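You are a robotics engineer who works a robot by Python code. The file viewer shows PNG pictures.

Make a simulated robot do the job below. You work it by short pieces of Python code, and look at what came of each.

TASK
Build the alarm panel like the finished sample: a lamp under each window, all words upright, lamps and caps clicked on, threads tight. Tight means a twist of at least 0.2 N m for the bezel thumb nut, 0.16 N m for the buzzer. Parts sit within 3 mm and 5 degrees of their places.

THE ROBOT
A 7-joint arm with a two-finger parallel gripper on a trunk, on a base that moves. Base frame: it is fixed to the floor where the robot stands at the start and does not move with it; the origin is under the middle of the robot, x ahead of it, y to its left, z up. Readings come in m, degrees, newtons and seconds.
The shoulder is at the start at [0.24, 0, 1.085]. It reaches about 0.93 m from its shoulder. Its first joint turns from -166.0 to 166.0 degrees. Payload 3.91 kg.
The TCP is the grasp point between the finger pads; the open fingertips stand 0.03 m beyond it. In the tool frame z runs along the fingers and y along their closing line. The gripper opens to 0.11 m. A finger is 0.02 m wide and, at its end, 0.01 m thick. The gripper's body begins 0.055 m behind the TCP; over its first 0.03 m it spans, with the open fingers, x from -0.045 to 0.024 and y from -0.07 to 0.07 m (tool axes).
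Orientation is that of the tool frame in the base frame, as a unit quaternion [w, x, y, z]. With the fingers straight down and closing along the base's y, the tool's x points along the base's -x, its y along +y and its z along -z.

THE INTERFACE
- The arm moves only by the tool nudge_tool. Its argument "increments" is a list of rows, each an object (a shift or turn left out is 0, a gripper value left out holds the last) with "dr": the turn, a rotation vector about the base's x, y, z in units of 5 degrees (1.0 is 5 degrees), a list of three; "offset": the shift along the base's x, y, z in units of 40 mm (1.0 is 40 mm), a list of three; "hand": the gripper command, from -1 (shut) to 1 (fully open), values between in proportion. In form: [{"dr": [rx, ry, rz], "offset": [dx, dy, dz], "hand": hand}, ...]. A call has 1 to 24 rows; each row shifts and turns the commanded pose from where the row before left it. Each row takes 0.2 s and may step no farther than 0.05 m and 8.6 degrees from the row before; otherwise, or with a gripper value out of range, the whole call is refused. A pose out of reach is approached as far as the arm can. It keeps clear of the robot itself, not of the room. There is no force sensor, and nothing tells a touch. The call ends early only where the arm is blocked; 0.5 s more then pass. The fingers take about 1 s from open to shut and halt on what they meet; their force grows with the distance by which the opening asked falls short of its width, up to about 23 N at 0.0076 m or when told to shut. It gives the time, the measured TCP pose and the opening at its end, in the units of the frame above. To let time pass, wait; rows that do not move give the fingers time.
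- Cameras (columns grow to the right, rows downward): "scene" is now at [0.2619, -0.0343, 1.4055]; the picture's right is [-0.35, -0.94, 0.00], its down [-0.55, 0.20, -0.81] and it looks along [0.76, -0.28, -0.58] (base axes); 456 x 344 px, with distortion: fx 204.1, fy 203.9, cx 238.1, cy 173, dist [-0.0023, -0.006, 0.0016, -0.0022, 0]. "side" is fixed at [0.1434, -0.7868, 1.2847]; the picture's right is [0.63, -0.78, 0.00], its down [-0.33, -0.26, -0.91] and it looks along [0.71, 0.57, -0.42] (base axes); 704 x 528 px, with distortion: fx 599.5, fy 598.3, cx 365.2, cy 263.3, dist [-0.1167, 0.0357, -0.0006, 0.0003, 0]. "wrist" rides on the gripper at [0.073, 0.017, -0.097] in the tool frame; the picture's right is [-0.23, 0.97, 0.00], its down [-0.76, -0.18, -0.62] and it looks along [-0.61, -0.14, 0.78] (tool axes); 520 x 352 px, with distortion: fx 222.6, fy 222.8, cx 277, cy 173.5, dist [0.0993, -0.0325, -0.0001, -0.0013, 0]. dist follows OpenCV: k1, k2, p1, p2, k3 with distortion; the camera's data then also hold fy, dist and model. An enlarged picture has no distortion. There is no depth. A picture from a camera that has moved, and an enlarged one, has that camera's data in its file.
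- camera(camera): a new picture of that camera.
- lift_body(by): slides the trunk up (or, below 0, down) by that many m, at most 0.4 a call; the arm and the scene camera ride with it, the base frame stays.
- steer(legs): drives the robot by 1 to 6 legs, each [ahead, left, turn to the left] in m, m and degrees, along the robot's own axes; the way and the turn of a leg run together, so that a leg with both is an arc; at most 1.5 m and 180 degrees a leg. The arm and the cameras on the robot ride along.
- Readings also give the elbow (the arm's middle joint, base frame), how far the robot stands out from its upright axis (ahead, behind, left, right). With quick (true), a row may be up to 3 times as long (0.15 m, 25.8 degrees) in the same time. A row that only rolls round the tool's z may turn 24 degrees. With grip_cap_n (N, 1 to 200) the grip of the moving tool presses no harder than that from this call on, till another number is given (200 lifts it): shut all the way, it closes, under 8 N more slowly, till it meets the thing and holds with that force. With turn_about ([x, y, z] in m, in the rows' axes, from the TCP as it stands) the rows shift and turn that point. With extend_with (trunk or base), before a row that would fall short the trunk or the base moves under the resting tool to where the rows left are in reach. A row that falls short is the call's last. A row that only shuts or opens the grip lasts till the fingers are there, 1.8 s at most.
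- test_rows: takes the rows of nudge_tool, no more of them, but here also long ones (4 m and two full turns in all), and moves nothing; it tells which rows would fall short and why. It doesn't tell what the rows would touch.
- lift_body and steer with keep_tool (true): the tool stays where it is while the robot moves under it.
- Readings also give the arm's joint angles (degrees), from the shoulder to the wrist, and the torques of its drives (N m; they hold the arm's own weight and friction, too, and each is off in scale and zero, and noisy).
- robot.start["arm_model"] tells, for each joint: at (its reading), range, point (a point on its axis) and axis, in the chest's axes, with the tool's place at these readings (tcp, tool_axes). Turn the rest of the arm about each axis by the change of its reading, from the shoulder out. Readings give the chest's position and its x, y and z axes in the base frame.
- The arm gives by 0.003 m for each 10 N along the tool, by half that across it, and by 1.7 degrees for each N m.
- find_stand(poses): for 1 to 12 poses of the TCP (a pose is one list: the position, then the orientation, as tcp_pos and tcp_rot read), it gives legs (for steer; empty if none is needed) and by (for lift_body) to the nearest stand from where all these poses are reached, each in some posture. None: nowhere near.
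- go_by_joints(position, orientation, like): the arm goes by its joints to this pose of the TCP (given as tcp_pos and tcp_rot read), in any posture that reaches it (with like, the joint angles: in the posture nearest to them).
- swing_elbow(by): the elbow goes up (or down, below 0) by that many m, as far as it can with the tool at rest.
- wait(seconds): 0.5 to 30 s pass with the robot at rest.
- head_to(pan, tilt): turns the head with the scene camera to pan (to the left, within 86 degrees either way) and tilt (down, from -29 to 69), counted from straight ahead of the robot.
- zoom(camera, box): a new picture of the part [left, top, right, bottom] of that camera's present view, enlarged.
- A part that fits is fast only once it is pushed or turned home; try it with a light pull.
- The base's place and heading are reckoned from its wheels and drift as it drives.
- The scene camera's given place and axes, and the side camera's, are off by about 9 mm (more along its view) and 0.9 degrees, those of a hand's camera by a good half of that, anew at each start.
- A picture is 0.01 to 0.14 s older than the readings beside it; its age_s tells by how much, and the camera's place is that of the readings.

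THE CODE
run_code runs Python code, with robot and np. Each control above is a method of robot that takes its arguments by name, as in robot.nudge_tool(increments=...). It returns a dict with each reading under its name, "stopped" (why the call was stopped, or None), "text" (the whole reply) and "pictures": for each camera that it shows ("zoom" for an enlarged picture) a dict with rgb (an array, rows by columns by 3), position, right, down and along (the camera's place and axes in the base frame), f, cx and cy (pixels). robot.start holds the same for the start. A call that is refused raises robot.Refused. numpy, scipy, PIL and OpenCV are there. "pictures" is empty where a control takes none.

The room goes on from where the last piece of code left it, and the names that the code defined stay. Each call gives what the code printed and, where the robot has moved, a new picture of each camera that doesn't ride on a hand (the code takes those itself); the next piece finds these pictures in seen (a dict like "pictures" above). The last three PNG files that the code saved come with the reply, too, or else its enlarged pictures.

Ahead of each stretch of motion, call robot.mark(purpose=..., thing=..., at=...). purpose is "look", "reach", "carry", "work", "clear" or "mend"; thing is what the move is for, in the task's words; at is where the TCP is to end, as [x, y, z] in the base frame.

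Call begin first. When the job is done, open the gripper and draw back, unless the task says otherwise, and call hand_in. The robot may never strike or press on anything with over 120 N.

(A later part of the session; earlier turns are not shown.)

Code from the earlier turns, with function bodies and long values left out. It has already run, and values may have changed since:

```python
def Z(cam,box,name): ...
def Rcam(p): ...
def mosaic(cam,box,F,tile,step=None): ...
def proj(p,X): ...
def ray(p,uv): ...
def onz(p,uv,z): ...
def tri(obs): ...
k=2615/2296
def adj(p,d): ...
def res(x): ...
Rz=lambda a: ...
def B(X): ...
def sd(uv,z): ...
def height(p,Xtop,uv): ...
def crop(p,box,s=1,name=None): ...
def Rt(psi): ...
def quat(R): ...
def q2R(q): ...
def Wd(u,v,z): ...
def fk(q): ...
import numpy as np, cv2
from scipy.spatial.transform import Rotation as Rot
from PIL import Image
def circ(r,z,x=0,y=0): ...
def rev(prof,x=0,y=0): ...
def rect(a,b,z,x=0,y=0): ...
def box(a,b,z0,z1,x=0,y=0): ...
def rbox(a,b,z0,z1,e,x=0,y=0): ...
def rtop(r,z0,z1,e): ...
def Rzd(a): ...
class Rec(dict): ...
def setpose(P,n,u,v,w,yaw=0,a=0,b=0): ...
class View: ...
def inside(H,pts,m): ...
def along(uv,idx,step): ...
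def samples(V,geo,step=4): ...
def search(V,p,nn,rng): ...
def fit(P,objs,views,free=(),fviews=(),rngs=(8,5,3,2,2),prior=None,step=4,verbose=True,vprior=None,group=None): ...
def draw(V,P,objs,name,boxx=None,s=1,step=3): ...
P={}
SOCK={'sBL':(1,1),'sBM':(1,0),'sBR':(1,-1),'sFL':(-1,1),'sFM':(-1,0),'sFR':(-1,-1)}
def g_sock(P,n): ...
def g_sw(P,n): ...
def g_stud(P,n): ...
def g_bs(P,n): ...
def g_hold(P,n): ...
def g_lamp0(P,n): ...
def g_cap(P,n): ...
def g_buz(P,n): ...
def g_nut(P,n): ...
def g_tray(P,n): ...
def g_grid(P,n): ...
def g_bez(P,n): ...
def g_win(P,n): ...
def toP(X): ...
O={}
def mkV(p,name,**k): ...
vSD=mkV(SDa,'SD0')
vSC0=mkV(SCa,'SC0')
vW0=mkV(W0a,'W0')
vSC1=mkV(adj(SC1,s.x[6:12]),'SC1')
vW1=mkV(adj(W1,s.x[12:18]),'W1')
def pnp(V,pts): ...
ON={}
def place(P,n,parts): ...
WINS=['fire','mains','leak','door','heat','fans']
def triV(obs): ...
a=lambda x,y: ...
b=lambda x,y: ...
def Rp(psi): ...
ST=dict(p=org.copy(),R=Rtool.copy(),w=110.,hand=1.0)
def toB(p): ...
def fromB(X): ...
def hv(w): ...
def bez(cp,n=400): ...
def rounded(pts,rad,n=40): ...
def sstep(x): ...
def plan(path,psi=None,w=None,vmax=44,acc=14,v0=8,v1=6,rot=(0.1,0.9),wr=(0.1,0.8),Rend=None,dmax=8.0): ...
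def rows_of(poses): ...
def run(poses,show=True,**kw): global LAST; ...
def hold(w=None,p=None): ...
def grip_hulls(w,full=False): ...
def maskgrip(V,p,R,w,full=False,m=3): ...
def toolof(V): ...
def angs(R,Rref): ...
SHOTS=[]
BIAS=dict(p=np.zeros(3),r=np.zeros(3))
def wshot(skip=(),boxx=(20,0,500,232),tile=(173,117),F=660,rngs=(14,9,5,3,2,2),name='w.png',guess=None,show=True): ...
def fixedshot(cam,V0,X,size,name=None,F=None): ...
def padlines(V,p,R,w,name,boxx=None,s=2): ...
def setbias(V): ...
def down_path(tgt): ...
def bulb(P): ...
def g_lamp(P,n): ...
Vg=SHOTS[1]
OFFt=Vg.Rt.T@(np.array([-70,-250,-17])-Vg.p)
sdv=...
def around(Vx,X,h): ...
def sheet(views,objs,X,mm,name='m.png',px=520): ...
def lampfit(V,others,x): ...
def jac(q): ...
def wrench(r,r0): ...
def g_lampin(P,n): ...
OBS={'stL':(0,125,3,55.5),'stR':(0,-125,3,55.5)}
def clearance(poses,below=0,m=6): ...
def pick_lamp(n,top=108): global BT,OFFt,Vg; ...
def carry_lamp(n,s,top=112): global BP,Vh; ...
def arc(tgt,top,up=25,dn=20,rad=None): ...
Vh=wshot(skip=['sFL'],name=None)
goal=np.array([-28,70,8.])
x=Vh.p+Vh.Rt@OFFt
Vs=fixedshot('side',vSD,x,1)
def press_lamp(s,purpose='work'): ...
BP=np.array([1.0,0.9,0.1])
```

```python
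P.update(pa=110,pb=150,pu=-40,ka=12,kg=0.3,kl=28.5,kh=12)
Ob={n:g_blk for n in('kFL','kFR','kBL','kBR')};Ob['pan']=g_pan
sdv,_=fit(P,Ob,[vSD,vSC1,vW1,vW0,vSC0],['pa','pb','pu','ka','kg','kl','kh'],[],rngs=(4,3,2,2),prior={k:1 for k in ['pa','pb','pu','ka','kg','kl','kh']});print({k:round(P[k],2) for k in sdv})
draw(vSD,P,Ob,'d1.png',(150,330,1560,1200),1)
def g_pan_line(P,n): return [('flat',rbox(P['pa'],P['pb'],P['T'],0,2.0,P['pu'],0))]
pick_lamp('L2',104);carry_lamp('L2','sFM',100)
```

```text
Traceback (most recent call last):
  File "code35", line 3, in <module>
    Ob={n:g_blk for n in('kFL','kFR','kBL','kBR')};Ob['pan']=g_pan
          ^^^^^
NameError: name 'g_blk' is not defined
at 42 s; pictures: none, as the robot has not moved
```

```python
def g_blk(P,n):
    su=1 if n[1]=='B' else -1; sv=1 if n[2]=='L' else -1
    u0=P['pu']+su*(P['pa']+P['kg']);v0=sv*(P['pb']+P['kg']);a,l=P['ka'],P['kl']
    def bx(ua,ub,va,vb): return box(abs(ub-ua)/2,abs(vb-va)/2,P['T'],P['T']+P['kh'],(ua+ub)/2,(va+vb)/2)
    return [('hull',bx(u0,u0+su*a,v0+sv*a,v0-sv*l)),('hull',bx(u0+su*a,u0-su*l,v0,v0+sv*a))]
def g_pan(P,n): return [('hull',rbox(P['pa'],P['pb'],P['T'],0,2.0,P['pu'],0))]
Ob={n:g_blk for n in('kFL','kFR','kBL','kBR')};Ob['pan']=g_pan
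sdv,_=fit(P,Ob,[vSD,vSC1,vW1,vW0,vSC0],['pa','pb','pu','ka','kg','kl','kh'],[],rngs=(4,3,2,2),prior={k:1 for k in ['pa','pb','pu','ka','kg','kl','kh']});print({k:round(P[k],2) for k in sdv})
draw(vSD,P,Ob,'d1.png',(150,330,1560,1200),1)
for n in Ob:
    if n!='pan': O[n]=Ob[n]
O['pan']=g_pan
pick_lamp('L2',104);carry_lamp('L2','sFM',100)
```

```text
SD0 n 441 med 0.39 in 0.81
  SC1 n 414 med 0.26 in 0.95
  W1 n 349 med 0.33 in 0.70
  W0 n 311 med 0.40 in 0.65
  SC0 n 331 med 0.23 in 0.78
{'pa': np.float64(109.04), 'pb': np.float64(149.38), 'pu': np.float64(-40.04), 'ka': np.float64(12.86), 'kg': np.float64(0.63), 'kl': np.float64(28.89), 'kh': np.float64(11.83)}
clear {}
rows 15 t 46.6 cmd [-122.39 -301.18   16.68] 0.0 read-cmd [ 1.6 -0.4  0. ] grip 0.0132 q [16.6, 97.9, 100.4, 111.3, 86.2, 77.3, 74.7] tq [1.21, 14.69, -8.37, -0.37, 0.05, 0.01, 0.05]
  w21 n 314 med 0.18 in 0.69
tool [-120.74 -300.84   17.4 ] -cmd [1.65 0.34 0.72] ang [-0.18  0.13 -0.06] sd [0.33 0.34 0.23 0.15 0.09 0.05]
OFFt [-0.8604  0.9321 34.3942]
clear {}
rows 12 t 49.4 cmd [-29.86  -1.15  54.29] 0.0 read-cmd [ 2.7  0.5 -0.4] grip 0.0132 q [-33.2, 99.0, 93.9, 124.8, 84.7, 81.7, 110.6] tq [1.48, 12.74, -8.05, -0.18, 0.12, -0.08, 0.0]
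  w22 n 625 med 0.15 in 0.96
tool [-27.6    0.66  55.2 ] -cmd [2.26 1.81 0.91] ang [-0.04  0.11 -0.03] sd [0.11 0.08 0.08 0.04 0.02 0.01]
lamp-goal [ 1.1939  0.8794 12.8044]
at 49 s; pictures: scene, side, d1.png, m.png
```

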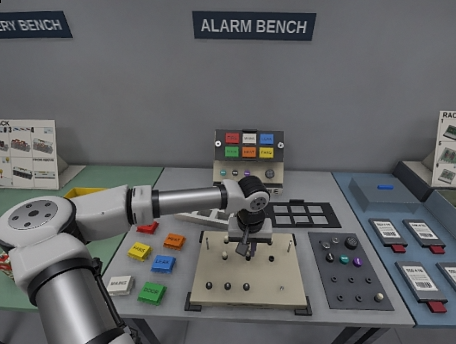

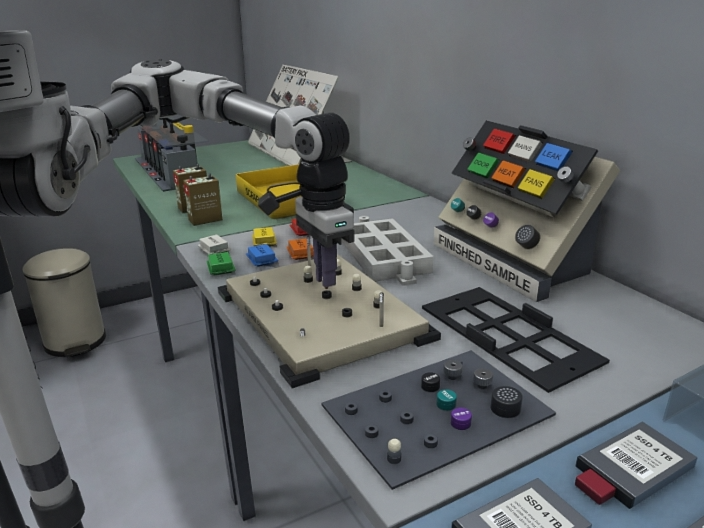

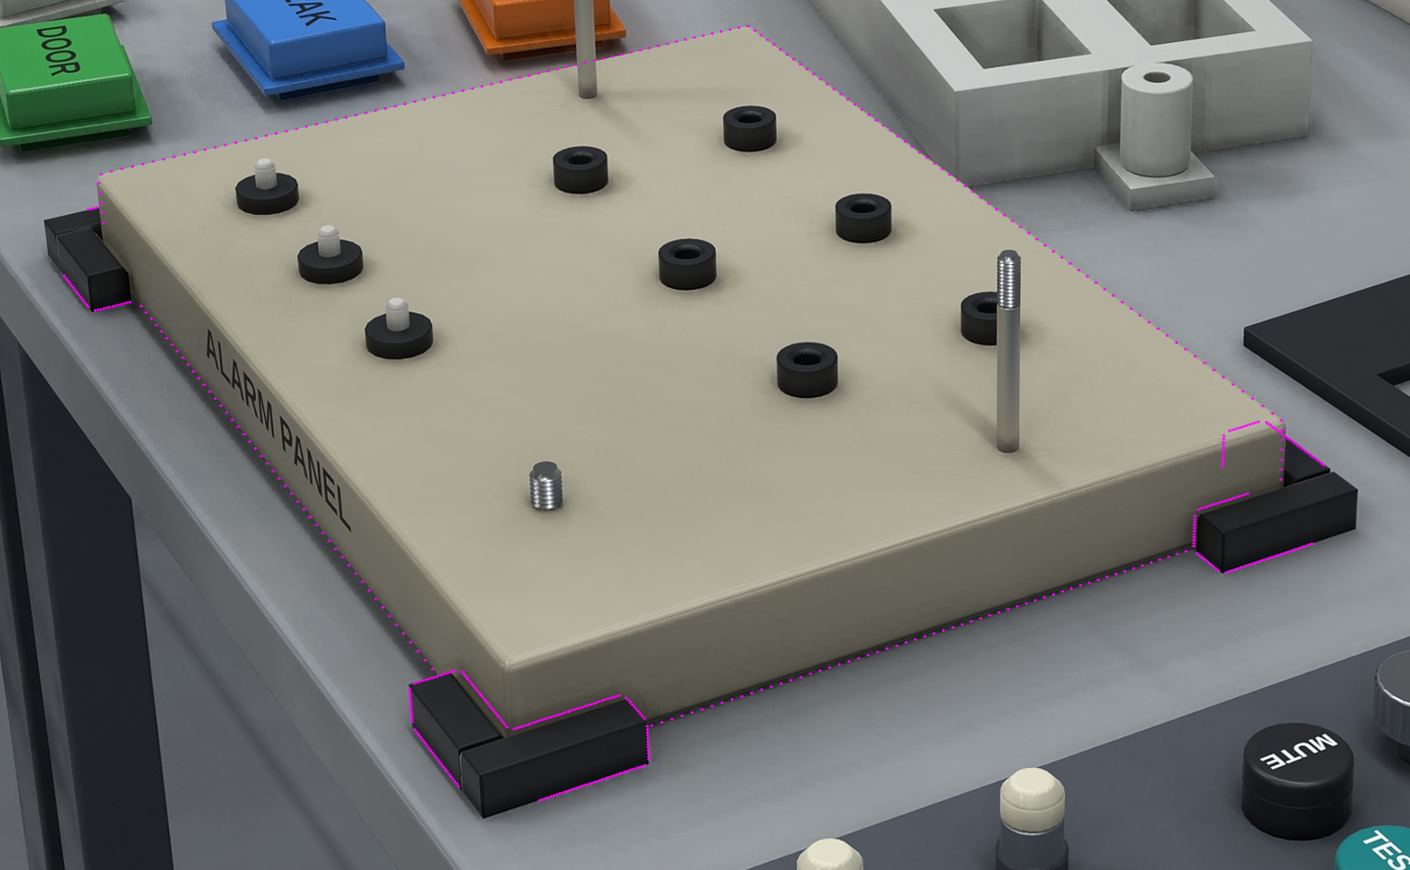

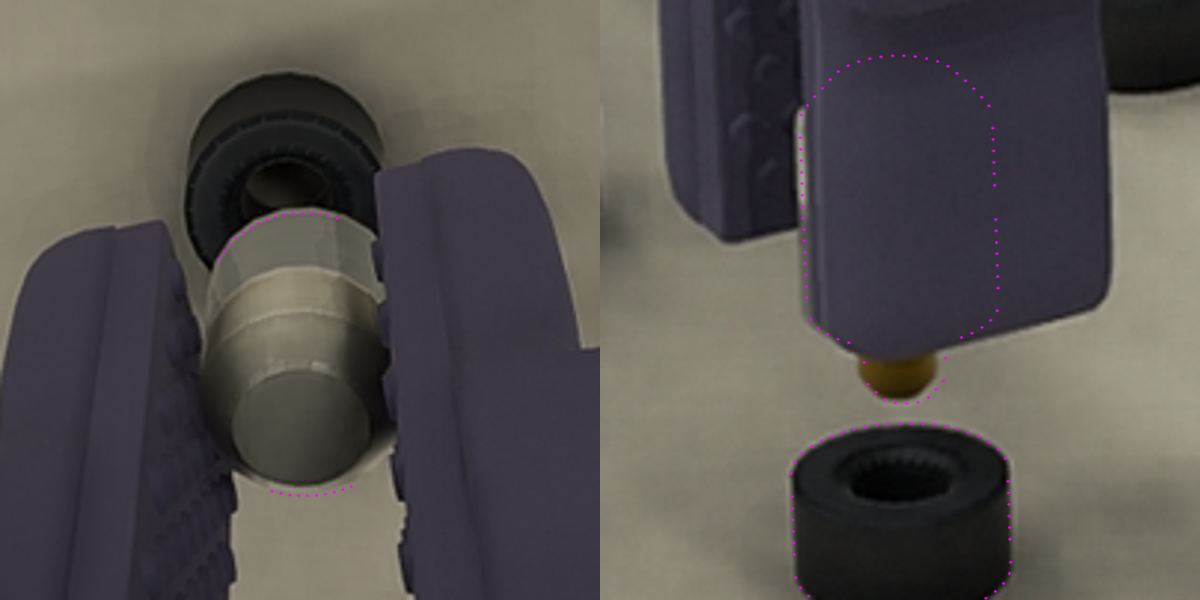

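```python
for n in('pan','kBL','kBR'): O.pop(n)
P.update(pa=110,pb=150,pu=-40,kg=0,ka=12.3,kl=29.5)
sdv,_=fit(P,{n:g_blk for n in('kFL','kFR')},[vSD,vSC1,vW1,vW0,vSC0],['ka','kg','kl','kh'],[],rngs=(3,2,2),verbose=False);print({k:round(P[k],2) for k in sdv})
OFFt+=[0.4,0,-0.2]
press_lamp('sFM')
pick_lamp('L3',104);carry_lamp('L3','sFR',118)
```

```text
{'ka': np.float64(12.74), 'kg': np.float64(0.0), 'kl': np.float64(29.17), 'kh': np.float64(11.86)}
rows 4 t 50.4 cmd [-30.4   -1.85  37.3 ] 0.0 read-cmd [2.5 1.3 3.4] grip 0.0132 q [-32.9, 98.0, 95.7, 124.9, 86.6, 80.6, 110.1] tq [2.19, 10.03, -3.77, 0.02, 0.07, -0.37, 0.08]
press [  0.5  -1.3 -13.3]
pressed: lamp-goal [ 0.0698 -0.0834 -0.0482]
rows 2 t 51.2 cmd [-30.4   -1.85  44.06] 0.0 read-cmd [ 2.7  1.4 -3.4] grip 0.0131 q [-32.9, 98.2, 95.5, 124.9, 86.3, 80.7, 110.2] tq [1.01, 14.36, -10.19, 0.02, -0.11, 0.06, 0.08]
pull [-1.2  0.5  7.4]
pulled: lamp-goal [ 0.0743 -0.004  -0.0822]
clear {}
rows 15 t 55.9 cmd [-122.   -350.9    16.48] 0.0 read-cmd [ 2.8 -1.3 -2.3] grip 0.0129 q [24.5, 97.3, 101.0, 102.9, 85.3, 77.6, 75.3] tq [1.3, 15.9, -8.79, -0.48, 0.06, 0.03, 0.07]
  w25 n 300 med 0.25 in 0.78
tool [-120.27 -351.21   16.05] -cmd [ 1.73 -0.31 -0.43] ang [-0.25  0.1  -0.08] sd [0.35 0.32 0.34 0.16 0.1  0.06]
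OFFt [-0.3689  1.3058 33.0411]
clear {}
rows 12 t 58.8 cmd [-30.   -71.6   52.54] 0.0 read-cmd [ 2.   2.7 -1.4] grip 0.0129 q [-22.1, 99.0, 94.7, 122.2, 84.8, 81.2, 102.2] tq [1.02, 12.81, -8.2, -0.19, 0.15, -0.11, 0.08]
  w26 n 667 med 0.13 in 0.97
tool [-28.43 -68.55  51.75] -cmd [ 1.57  3.05 -0.79] ang [-0.04  0.05 -0.01] sd [0.1  0.08 0.07 0.04 0.02 0.01]
lamp-goal [-0.091   1.6704 10.7113]
at 59 s; pictures: scene, side, p_sFM.png, m.png
```

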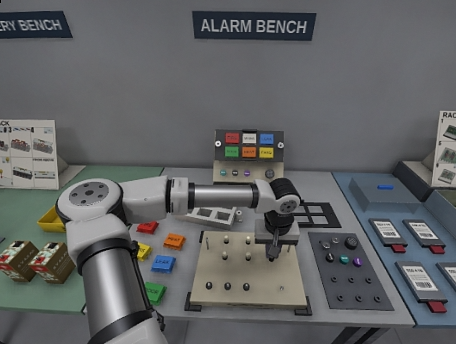

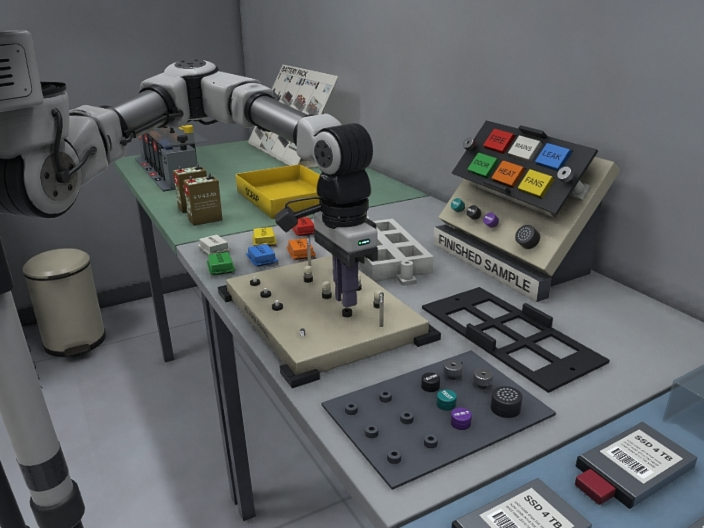

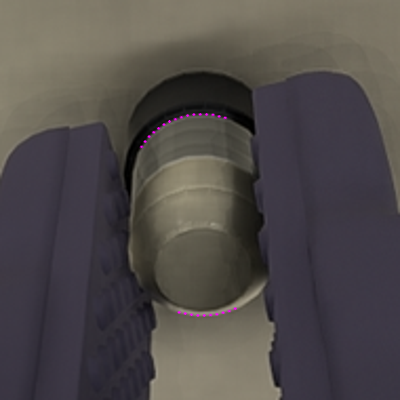

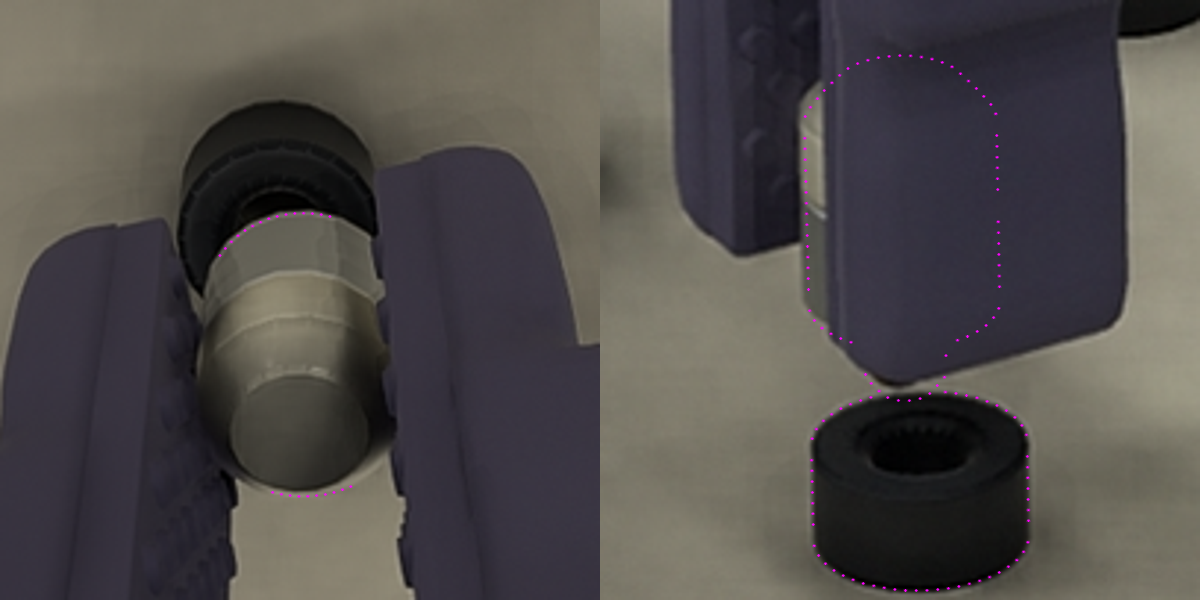

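```python
OFFt+=[0.55,0,-0.95];BP=np.array([1.5,1.6,0.1])
press_lamp('sFR')
for Vx in SHOTS: print(Vx.name,Vx.read['clock'],np.round(Vx.cmd[0],0),np.round(Vx.p-Vx.cmd[0],2),np.round(fromB(Vx.read['tcp_pos'])-Vx.p,2),np.round(angs(Vx.Rt,Vx.cmd[1]),2))
```

```text
rows 4 t 59.7 cmd [-29.33 -72.69  35.19] 0.0 read-cmd [1.9 2.  3.7] grip 0.0129 q [-21.5, 98.1, 96.3, 121.9, 86.5, 80.3, 101.9] tq [2.01, 9.9, -3.75, 0.04, 0.04, -0.47, 0.1]
press [  0.2  -1.7 -13.6]
pressed: lamp-goal [ 0.223   0.0057 -0.314 ]
rows 2 t 60.3 cmd [-29.33 -72.69  42.07] 0.0 read-cmd [ 1.9  2.  -3.2] grip 0.0129 q [-21.6, 98.2, 96.2, 121.9, 86.2, 80.4, 101.9] tq [1.05, 14.74, -10.44, 0.08, -0.15, 0.04, 0.09]
pull [-1.4  0.5  7.7]
pulled: lamp-goal [ 0.2228  0.0596 -0.3367]
w0 5.2 [ -70. -250.   56.] [ 2.16  1.39 -1.04] [ 0.2  -0.73 -1.38] [ 0.18 -0.05 -0.09]
w1 6.7 [ -72. -252.   18.] [ 1.33  1.14 -0.95] [ 0.48 -2.32 -0.37] [ 0.07 -0.02 -0.12]
w2 9.8 [27. 69. 55.] [ 1.15  1.01 -0.04] [-0.12 -0.63 -0.18] [ 0.2  -0.06 -0.11]
w3 10.7 [26. 69. 39.] [1.15 1.1  2.94] [ 0.72 -1.29 -0.25] [ 0.25 -0.17 -0.11]
w4 11.3 [26. 69. 43.] [ 1.1   1.08 -1.26] [ 0.77 -1.27 -0.26] [ 0.28 -0.26 -0.1 ]
w5 11.7 [26. 69. 45.] [ 1.21  1.07 -2.56] [ 0.78 -1.32 -0.26] [ 0.3  -0.06 -0.08]
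w6 16.4 [ -72. -301.   18.] [1.94 0.4  0.2 ] [-0.26 -1.05 -0.47] [ 0.01  0.03 -0.11]
w7 19.4 [27. -1. 55.] [1.43 0.16 0.69] [ 0.81 -1.76 -1.36] [ 0.02 -0.02 -0.11]
w8 20.4 [27. -0. 39.] [1.38 0.11 3.9 ] [ 0.82 -2.24 -0.39] [-0.1  -0.17 -0.07]
w9 21.0 [27. -0. 45.] [ 1.48  0.11 -1.81] [ 0.85 -2.29 -0.37] [-0.06  0.   -0.09]
w10 25.6 [ -72. -351.   17.] [ 2.34  1.11 -0.78] [-0.08 -0.35 -0.84] [ 0.1   0.02 -0.1 ]
w11 28.6 [ 27. -71.  53.] [1.8  1.56 1.21] [ 1.43 -0.5  -0.96] [-0.03 -0.01 -0.12]
w12 29.6 [ 27. -72.  37.] [1.87 1.6  4.45] [-0.47 -1.04 -0.28] [ 0.13 -0.06 -0.09]
w13 30.2 [ 27. -72.  43.] [ 1.93  1.52 -1.25] [-0.49 -1.06 -0.28] [ 0.23  0.04 -0.07]
w14 34.9 [-122. -251.   18.] [2.85 0.97 1.24] [-0.86 -0.32 -0.65] [-0.28 -0.05  0.14]
w15 37.9 [-29.  69.  55.] [ 0.42  1.67 -0.96] [-0.11 -0.51 -0.14] [-0.08  0.03 -0.03]
w16 39.0 [-28.  68.  41.] [0.75 1.64 2.52] [ 0.78 -1.05  0.37] [-0.03  0.09 -0.03]
w17 39.7 [-28.  68.  47.] [ 1.36  0.9  -0.48] [ 0.19 -1.17 -0.93] [ 0.02  0.15 -0.02]
w18 40.3 [-29.  69.  53.] [ 0.8  -0.03  1.04] [ 1.1  -0.86 -1.65] [-0.09 -0.05 -0.03]
w19 41.3 [-28.  69.  39.] [1.16 0.4  5.08] [-0.03 -1.82 -0.43] [-0.15 -0.09 -0.06]
w20 41.9 [-28.  69.  46.] [ 1.25  0.46 -2.01] [-0.02 -1.85 -0.43] [-0.23  0.05 -0.05]
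w21 46.6 [-122. -301.   17.] [1.65 0.34 0.72] [-0.1  -0.75 -0.72] [-0.18  0.13 -0.06]
w22 49.4 [-30.  -1.  54.] [2.26 1.81 0.91] [ 0.46 -1.33 -1.33] [-0.04  0.11 -0.03]
w23 50.4 [-30.  -2.  37.] [1.99 1.61 4.85] [ 0.48 -0.31 -1.47] [-0.15 -0.04 -0.04]
w24 51.2 [-30.  -2.  44.] [ 2.1   1.68 -1.95] [ 0.55 -0.31 -1.44] [-0.14  0.14 -0.04]
w25 55.9 [-122. -351.   16.] [ 1.73 -0.31 -0.43] [ 1.09 -1.03 -1.87] [-0.25  0.1  -0.08]
w26 58.8 [-30. -72.  53.] [ 1.57  3.05 -0.79] [ 0.44 -0.32 -0.58] [-0.04  0.05 -0.01]
w27 59.7 [-29. -73.  35.] [1.68 2.5  4.59] [ 0.18 -0.52 -0.9 ] [-0.09 -0.11 -0.02]
w28 60.3 [-29. -73.  42.] [ 1.77  2.55 -2.31] [ 0.18 -0.53 -0.88] [-0.08  0.06 -0.01]
at 60 s; pictures: scene, side, p_sFR.png
```

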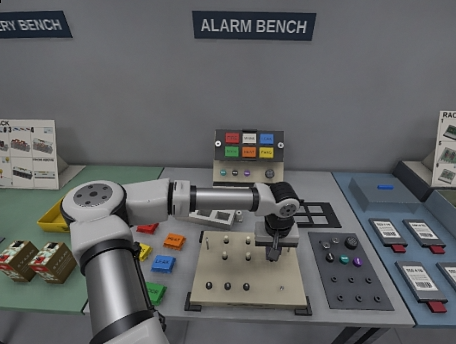

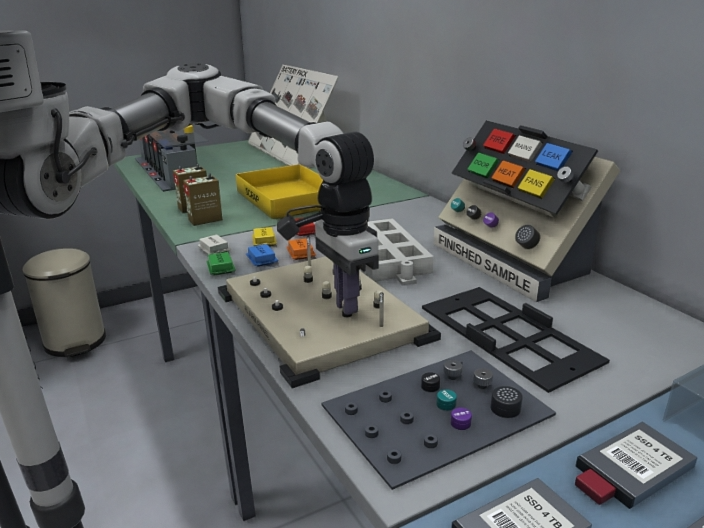

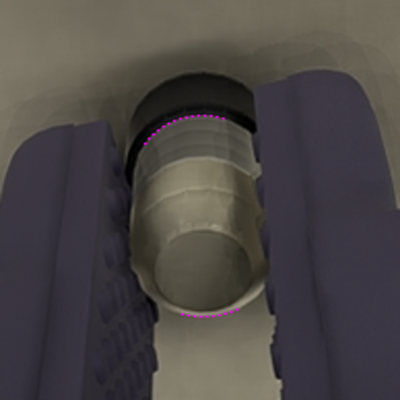

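```python
def ortho(V,c,half,res=0.05,yaw=0):
    n=int(2*half/res);g=(np.arange(n)-(n-1)/2)*res
    A,Bq=np.meshgrid(-g,-g,indexing='ij')  # up = +u, right = -v
    X=np.stack([A,Bq,np.zeros_like(A)],-1).reshape(-1,3)@Rzd(yaw).T+np.array(c,float)
    uv=V.proj(X).reshape(n,n,2).astype(np.float32)
    return cv2.remap(V.rgb,uv[...,0],uv[...,1],cv2.INTER_CUBIC)
def textyaw(V,c,y0,rad=11,span=15):
    best=[]
    for y in np.arange(y0-span,y0+span+.01,0.25):
        im=ortho(V,c,12,0.08,y).astype(np.float32).min(2);n=im.shape[0];g=(np.arange(n)-(n-1)/2)*0.08
        m=np.hypot(*np.meshgrid(g,g))<rad;im=np.clip(im-np.median(im[m])-15,0,None)*m
        pr=im.sum(1);pc=im.sum(0);best.append(((np.diff(pr)**2).sum()+0.3*(np.diff(pc)**2).sum(),y))
    return max(best)[1]
rowsI=[]
for n,y0 in(('test',0),('mute',-90),('reset',90)):
    c=[P[n+'.u'],P[n+'.v'],P['tw']+P['ch']];ims=[];ys=[]
    for Vx in(vSD,vSC1,vW0,SHOTS[{'test':10,'mute':0,'reset':1}[n]]):
        y=textyaw(Vx,c,y0);ys.append(y);im=ortho(Vx,c,14,0.08,y);im[175+38,:]=(255,255,0);im[175-38,:]=(255,255,0);ims.append(im)
    print(n,ys);rowsI.append(np.concatenate(ims,1))
Image.fromarray(np.concatenate(rowsI,0)).save('c1.png')
```

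```text
test [np.float64(0.0), np.float64(-0.25), np.float64(-0.25), np.float64(-0.25)]
mute [np.float64(-88.5), np.float64(-88.5), np.float64(-88.5), np.float64(-88.75)]
reset [np.float64(75.0), np.float64(75.0), np.float64(75.0), np.float64(75.0)]
at 60 s; pictures: c1.png
```

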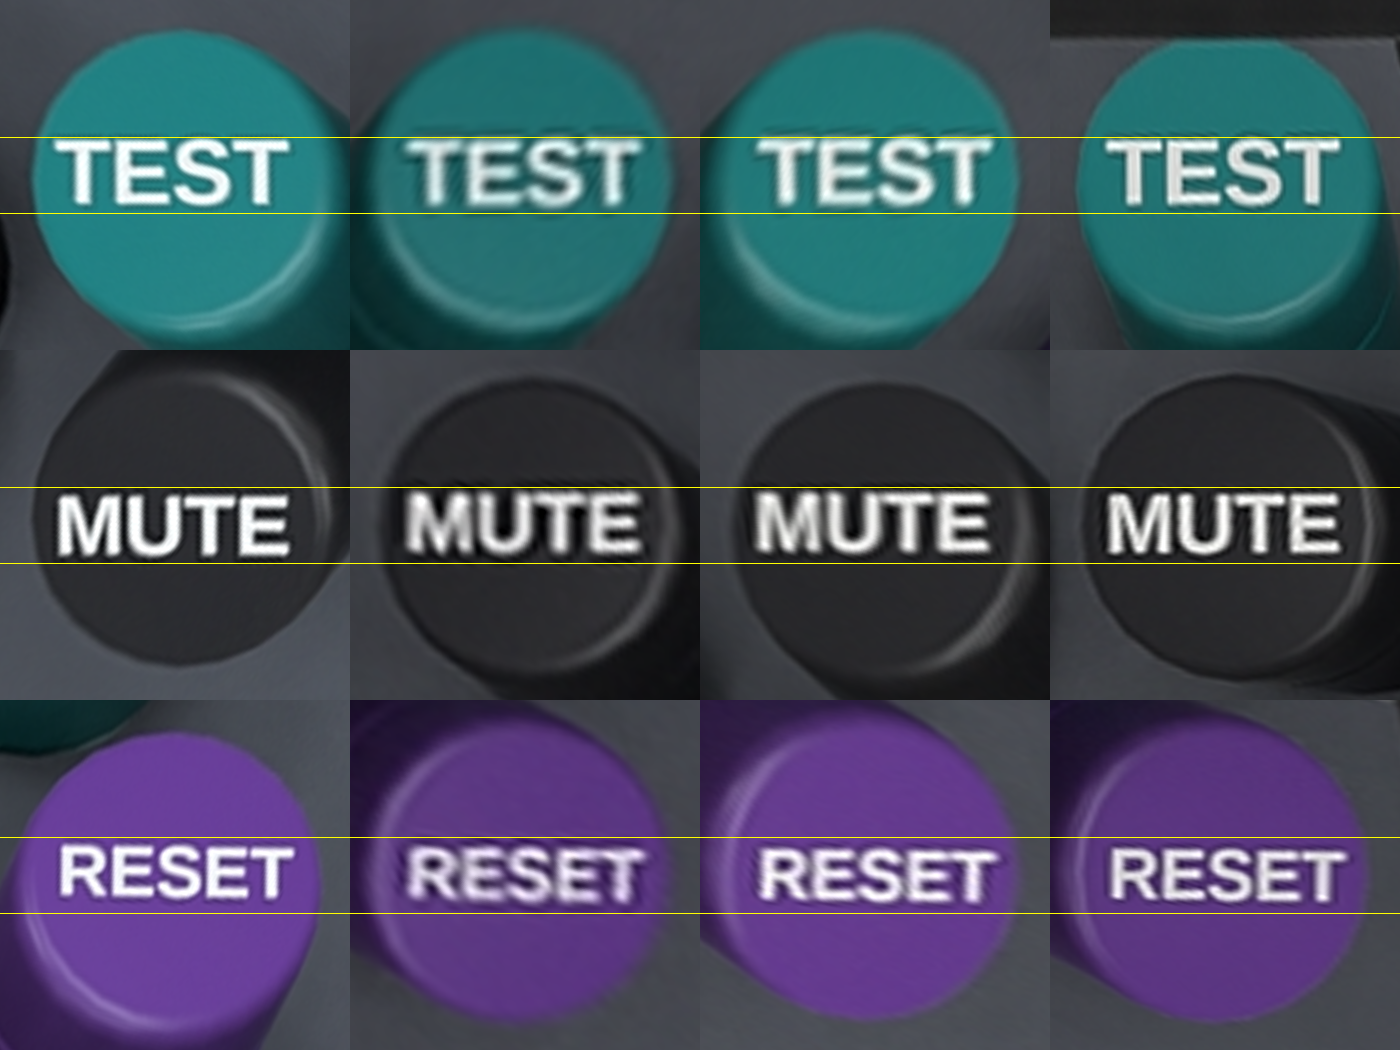

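```python
c=[P['reset.u'],P['reset.v'],P['tw']+P['ch']]
print([textyaw(Vx,c,73,span=6) for Vx in(vSD,vSC1,vW0,SHOTS[1])])
TY={'test':-0.2,'mute':-88.5,'reset':73.6}
BT=np.array([1.9,0.7,-0.3]);BP=np.array([1.4,1.4,0.1])
NAME={'test':'TEST cap','mute':'MUTE cap','reset':'RESET cap','buz':'buzzer','nut1':'bezel thumb nut','nut2':'bezel thumb nut','grid':'window grid','bez':'bezel'}
for n in WINS: NAME[n]=n.upper()+' window'
def release(w,thing):
    robot.mark(purpose='clear',thing=thing,at=toB(ST['p']+[0,0,25]))
    run([hold(w=w)],show=False)
def fitpart(n,views,free,rngs=(5,3,2,2),prior=None,objs=None):
    on=ON.pop(n,None)
    if on: P[n+'.w']=P[on]
    sk=[V.skip for V in views]
    for V in views: V.skip=set(V.skip)-{n}
    ob={n:O[n]};ob.update(objs or {})
    sdv,_=fit(P,ob,views,[n+'.'+k for k in free],[],rngs=rngs,step=2,verbose=True,prior=prior and {n+'.'+k:v for k,v in prior.items()})
    for V,s_ in zip(views,sk): V.skip=s_
    print(n,' '.join('%s=%.2f(%.2f)'%(k.split('.')[1],P[k],sdv[k]) for k in sdv))
def pos(n): return np.array([P[n+'.u'],P[n+'.v'],P[ON.get(n,n+'.w')]])
def rotof(n): return Rot.from_rotvec(np.radians([P[n+'.a'],P[n+'.b'],0])).as_matrix()@Rzd(P[n+'.yaw'])
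def setRt(n,x,R):
    z=R[:,2];axv=np.cross([0,0,1],z);s_=np.linalg.norm(axv);rv=axv/max(s_,1e-12)*np.arctan2(s_,z[2]);Ry=Rot.from_rotvec(-rv).as_matrix()@R
    ON.pop(n,None);setpose(P,n,*x,np.degrees(np.arctan2(Ry[1,0],Ry[0,0])),*np.degrees(rv[:2]))
HELD={}
def attach(n,V): HELD['n']=n;HELD['x']=V.Rt.T@(pos(n)-V.p);HELD['R']=V.Rt.T@rotof(n);print('in tool',np.round(HELD['x'],2))
def follow(V): setRt(HELD['n'],V.p+V.Rt@HELD['x'],V.Rt@HELD['R'])
def sideshot(V,X,size=1):
    Vs=fixedshot('side',vSD,X,size);maskgrip(Vs,V.p,V.Rt,V.gw+1,False,m=1);return Vs
def pick(n,psi,tcpw,wopen,top,bias,up=16,dn=24,rot=(0.1,0.8),wr=(0.15,0.7),free=('u','v'),below=0):
    global Vg
    x=pos(n)*[1,1,0]+[0,0,tcpw];tgt=x-Rp(psi)@[0,0.25,0]-bias
    ps=plan(arc(tgt,top,up=up,dn=dn),psi=psi,w=wopen,v0=8,v1=4,rot=rot,wr=wr);c=clearance(ps);print('clear',c);assert min(list(c.values())+[99])>8
    robot.mark(purpose='reach',thing=NAME[n],at=toB(x))
    ps.append((ps[-1][0],ps[-1][1],0,ps[-1][3]));run(ps)
    BIAS['p']=bias.copy();Vg=wshot(skip=[n])
    Vs=sideshot(Vg,pos(n));fitpart(n,[Vg,Vs],free);attach(n,Vg);Vg.skip=set();sheet([Vg,Vs],{n:O[n]},pos(n)+[0,0,10],28,px=600)
release(28,'lamp')
P['test.yaw'],P['mute.yaw'],P['reset.yaw']=TY['test'],TY['mute'],TY['reset']
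pick('test',90,8.5,37,118,BT)
```

```text
[np.float64(74.25), np.float64(74.25), np.float64(74.25), np.float64(74.25)]
clear {}
rows 19 t 65.8 cmd [ -11.68 -300.69    8.8 ] 90.0 read-cmd [ 3.7 -0.3 -0.3] grip 0.0243 q [17.5, 101.0, 106.6, 94.0, 79.9, 72.9, 2.9] tq [1.39, 17.08, -8.35, -1.15, 0.09, -0.06, 0.06]
  w29 n 946 med 0.17 in 0.93
tool [  -8.5  -299.66    9.32] -cmd [3.18 1.03 0.52] ang [-0.   -0.16  0.19] sd [0.05 0.08 0.05 0.03 0.02 0.01]
  w29 n 102 med 0.34 in 1.00
  side n 53 med 0.51 in 0.89
test u=-8.54(0.08) v=-299.96(0.04)
in tool [ 0.29  0.14 34.42]
at 66 s; pictures: scene, side, w.png, m.png
```

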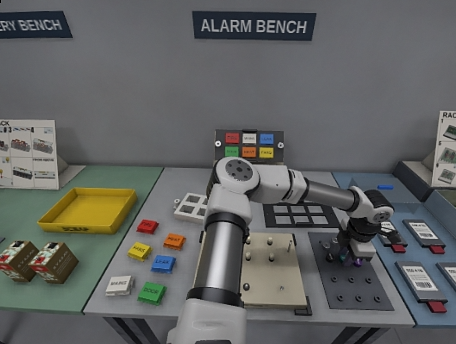

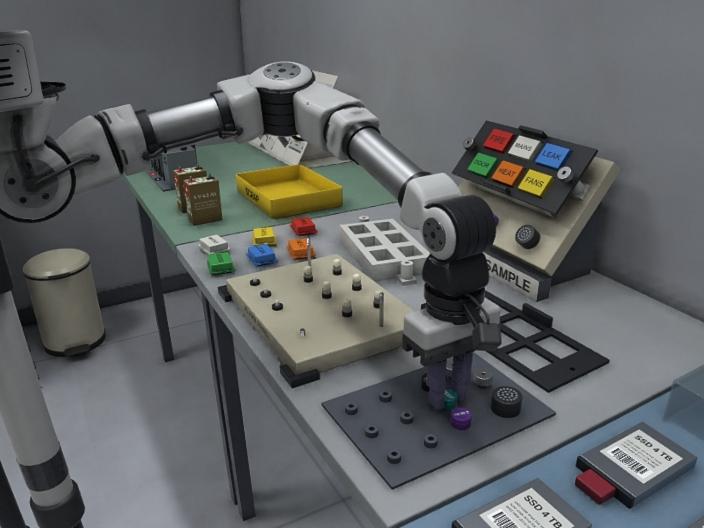

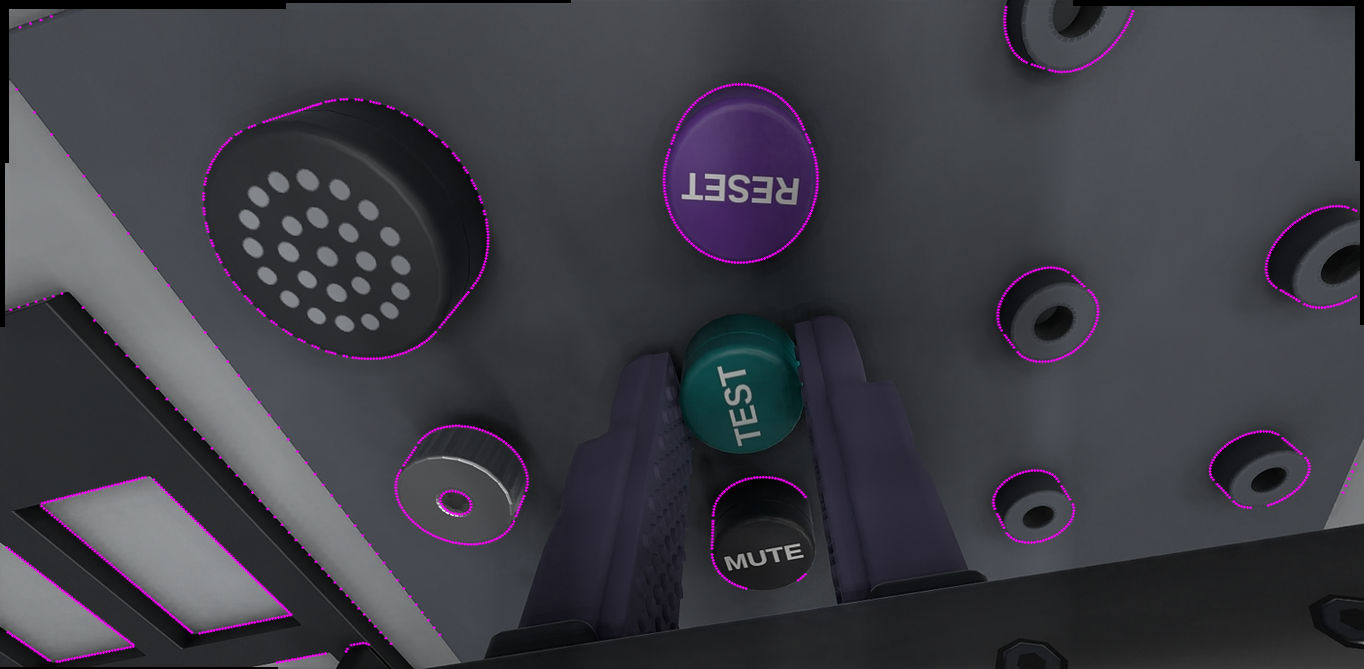

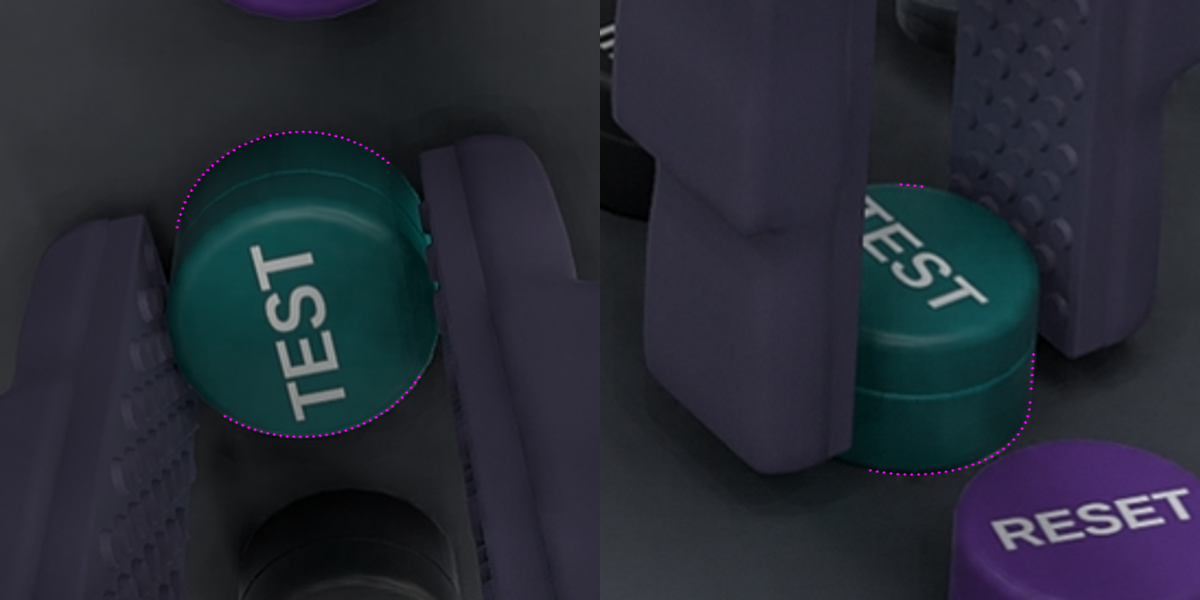

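```python
TY['reset']=P['reset.yaw']=74.25
for n,(a,b) in SOCK.items(): OBS[n]=(a*28,b*70,8,26)
def carry(goal,psi,hover,top,bias,up=16,dn=10,skip=(),rot=(0.15,0.85),free=('u','v','w'),mm=28,below=None,rad=None):
    global Vh
    n=HELD['n'];goal=np.array(goal,float);seat=goal-Rp(psi)@HELD['x'];HELD['goal']=goal
    ps=plan(arc(seat+[0,0,hover]-bias,top,up=up,dn=dn,rad=rad),psi=psi,v0=6,v1=5,rot=rot)
    c=clearance(ps,HELD['x'][2]-30 if below is None else below);print('clear',c);assert min(list(c.values())+[99])>6
    robot.mark(purpose='carry',thing=NAME[n],at=toB(seat))
    run(ps);BIAS['p']=bias.copy();setRt(n,goal+[0,0,hover],Rp(psi)@HELD['R'])
    look(skip,free,mm)
def look(skip=(),free=('u','v','w'),mm=28,prior=None):
    global Vh,Vs
    n=HELD['n'];Vh=wshot(skip=[n]+list(skip));follow(Vh);print('by grasp',pos(n)-HELD['goal'],round(P[n+'.yaw'],2))
    Vs=sideshot(Vh,pos(n))
    if free: fitpart(n,[Vh,Vs],free,prior=prior or {'u':.5,'v':.5,'w':.5});attach(n,Vh)
    print('part-goal',pos(n)-HELD['goal']);Vh.skip=set();sheet([Vh,Vs],O,pos(n)+[0,0,4],mm,px=600)
def captext(n,V,y0=0):
    c=pos(n)+[0,0,P['ch']];y=textyaw(V,c,y0,span=8,rad=10);print('text yaw',y);return y
print(captext('test',Vg))
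carry([-112,105,5],90.2,12,90,BP,skip=['p1']);captext('test',Vh)
```

```text
text yaw 0.0
0.0
clear {}
rows 14 t 69.0 cmd [-113.26  103.9    51.32] 90.2 read-cmd [ 1.4  1.4 -0.6] grip 0.0243 q [-57.7, 104.1, 95.5, 140.2, 85.1, 75.6, 30.1] tq [1.37, 11.19, -7.01, -0.27, 0.09, -0.08, 0.01]
  w30 n 480 med 0.16 in 0.97
tool [-112.49  105.85   50.27] -cmd [ 0.78  1.96 -1.05] ang [-0.05 -0.15 -0.01] sd [0.08 0.13 0.1  0.05 0.03 0.02]
by grasp [-0.5361  0.5248 10.8537] -0.19
  w30 n 112 med 0.15 in 0.84
  side n 68 med 0.24 in 0.93
test u=-112.70(0.07) v=105.14(0.07) w=16.35(0.09)
in tool [ 0.68  0.31 33.92]
part-goal [-0.7038  0.1428 11.3487]
text yaw 0.0
at 69 s; pictures: scene, side, w.png, m.png
```

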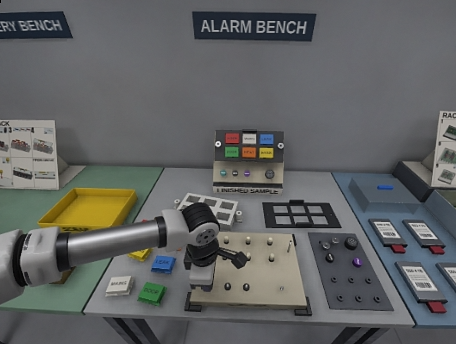

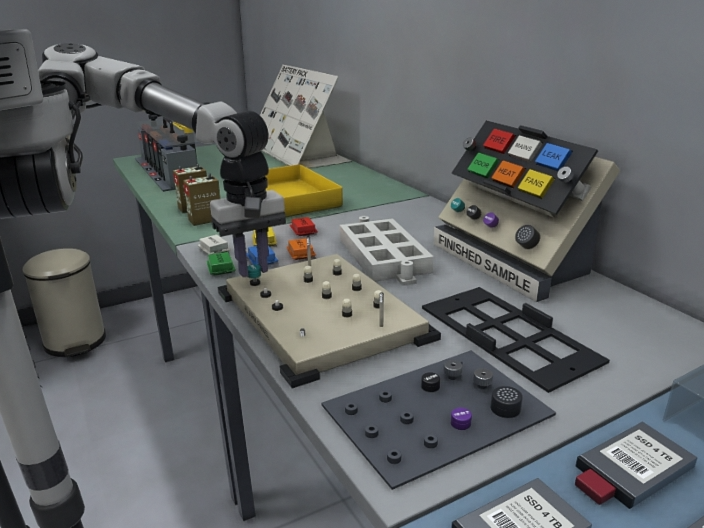

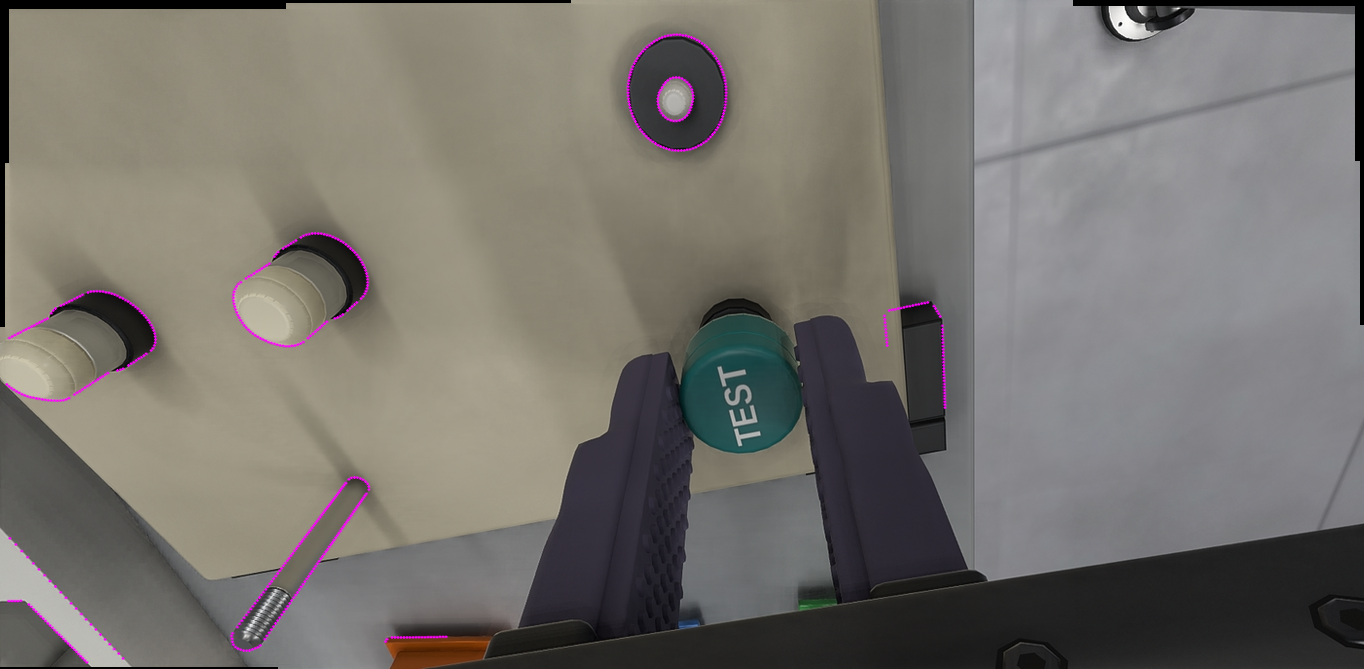

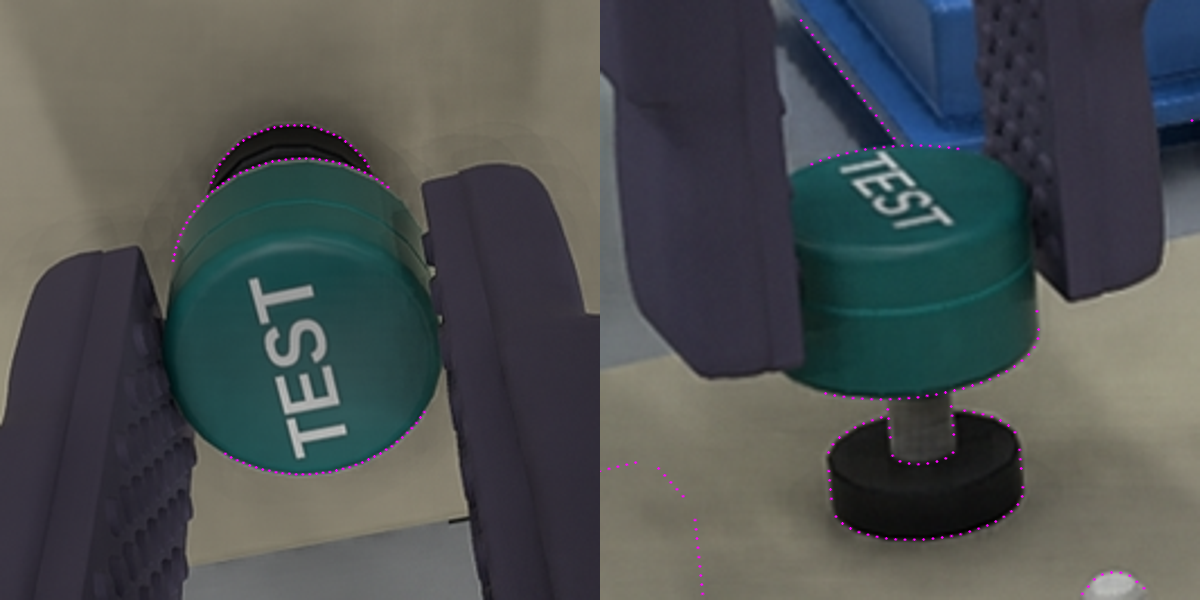

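```python
O.pop('kFL');O.pop('kFR')
def lower(extra,bias,purpose='work',dpsi=0,vmax=5.5,k=0.4):
    n=HELD['n'];goal=HELD['goal'];b=Vh.p-Vh.cmd[0]
    robot.mark(purpose=purpose,thing=NAME[n],at=toB(goal-ST['R']@HELD['x']))
    d=goal-pos(n);d[:2]+=k*(b-bias)[:2];d[2]+=b[2]-bias[2]
    r=run(plan(down_path(ST['p']+d-[0,0,extra]),psi=ST['psi']+dpsi,rot=(0,0.4),vmax=vmax,acc=4,v0=3,v1=2));f=wrench(r,Vh.read)[0];print('press',f);return f
def check(skip=(),fitw=True,mm=24,name='m.png'):
    n=HELD['n'];goal=HELD['goal']
    V=wshot(skip=[n]+list(skip),name=None,guess=goal-ST['R']@HELD['x'],show=False);follow(V);e=pos(n)-goal;print('by grasp',e,'tool-cmd',V.p-ST['p'])
    Vs=sideshot(V,pos(n))
    if fitw: fitpart(n,[V,Vs],('u','v','w'),prior={'u':.5,'v':.5,'w':1});e=pos(n)-goal
    V.skip=set();sheet([V,Vs],O,pos(n)+[0,0,4],mm,name=name,px=500);return V,e
def pull(f,F=5.0):
    dz=(-f[2]+F)*0.35
    r=run([hold(p=ST['p']+[0,0,dz*0.55]),hold(p=ST['p']+[0,0,dz])]);f=wrench(r,Vh.read)[0];print('pull',f);return f
f=lower(4.8,BP);V,e=check(['p1'])
```

```text
rows 4 t 70.2 cmd [-112.81  103.97   34.02] 90.2 read-cmd [ 1.8 -0.2  4.2] grip 0.0243 q [-57.0, 103.4, 97.5, 140.0, 87.3, 74.9, 29.5] tq [2.14, 9.11, -2.75, -0.24, 0.21, -0.37, 0.02]
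press [  1.4  -0.9 -16.5]
by grasp [-0.061  -0.3748  0.4772] tool-cmd [0.8702 1.3152 5.3785]
  w31 n 111 med 0.33 in 0.99
  side n 71 med 0.12 in 0.94
test u=-111.86(0.07) v=105.25(0.07) w=4.72(0.08)
at 70 s; pictures: scene, side, m.png
```

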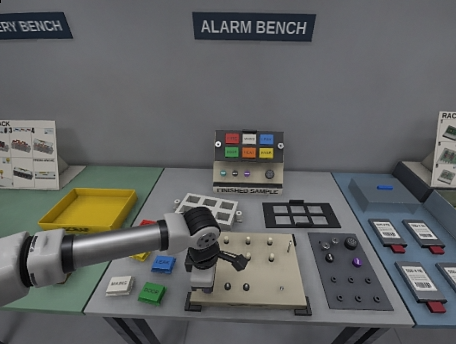

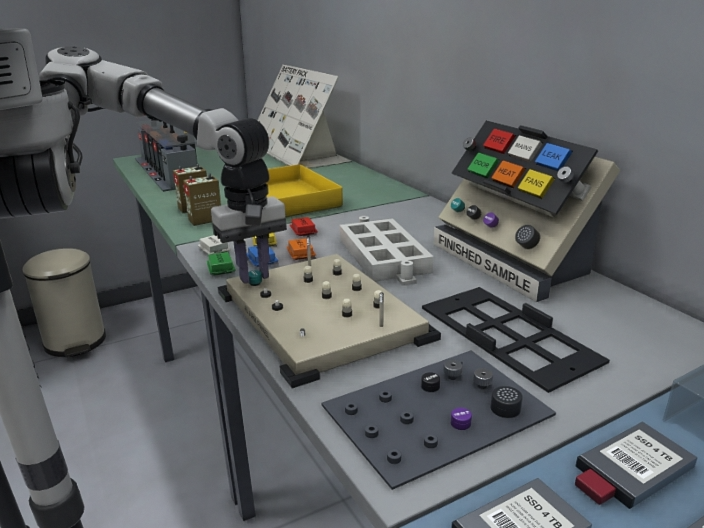

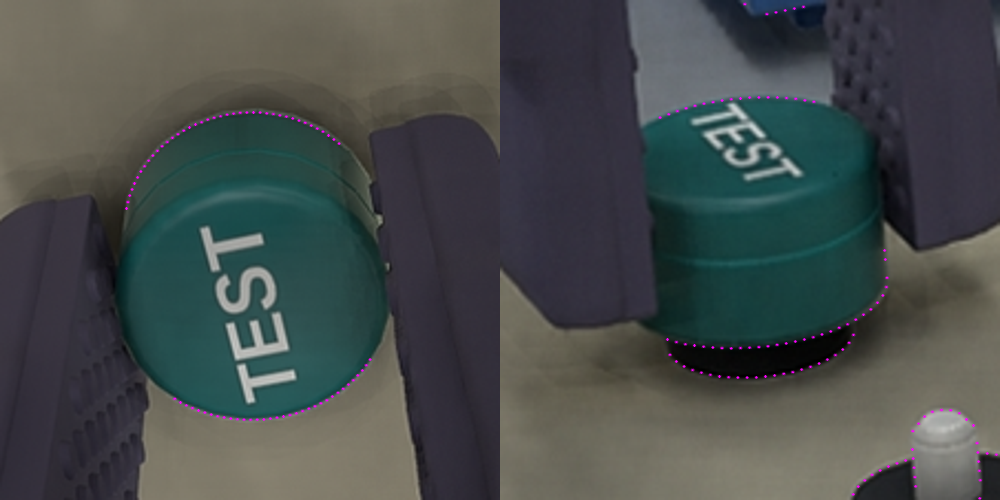

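```python
p_pressed=V.p.copy()
f=pull(f);V,e2=check(['p1']);print('tool moved',V.p-p_pressed);captext('test',V)
```

```text
rows 2 t 71.1 cmd [-112.81  103.97   41.55] 90.2 read-cmd [1.3 0.3 1. ] grip 0.0243 q [-57.2, 103.7, 96.9, 140.1, 86.4, 75.1, 29.7] tq [1.24, 11.19, -6.63, -0.72, 0.07, -0.01, 0.1]
pull [ 0.2  0.5 -1.1]
by grasp [-0.3265 -0.5412  3.79  ] tool-cmd [0.6943 1.2036 1.1648]
  w32 n 112 med 0.20 in 0.94
  side n 70 med 0.16 in 0.96
test u=-112.12(0.07) v=105.21(0.07) w=7.80(0.09)
tool moved [-0.1758 -0.1116  3.3112]
text yaw 0.0
at 71 s; pictures: scene, side, m.png
```

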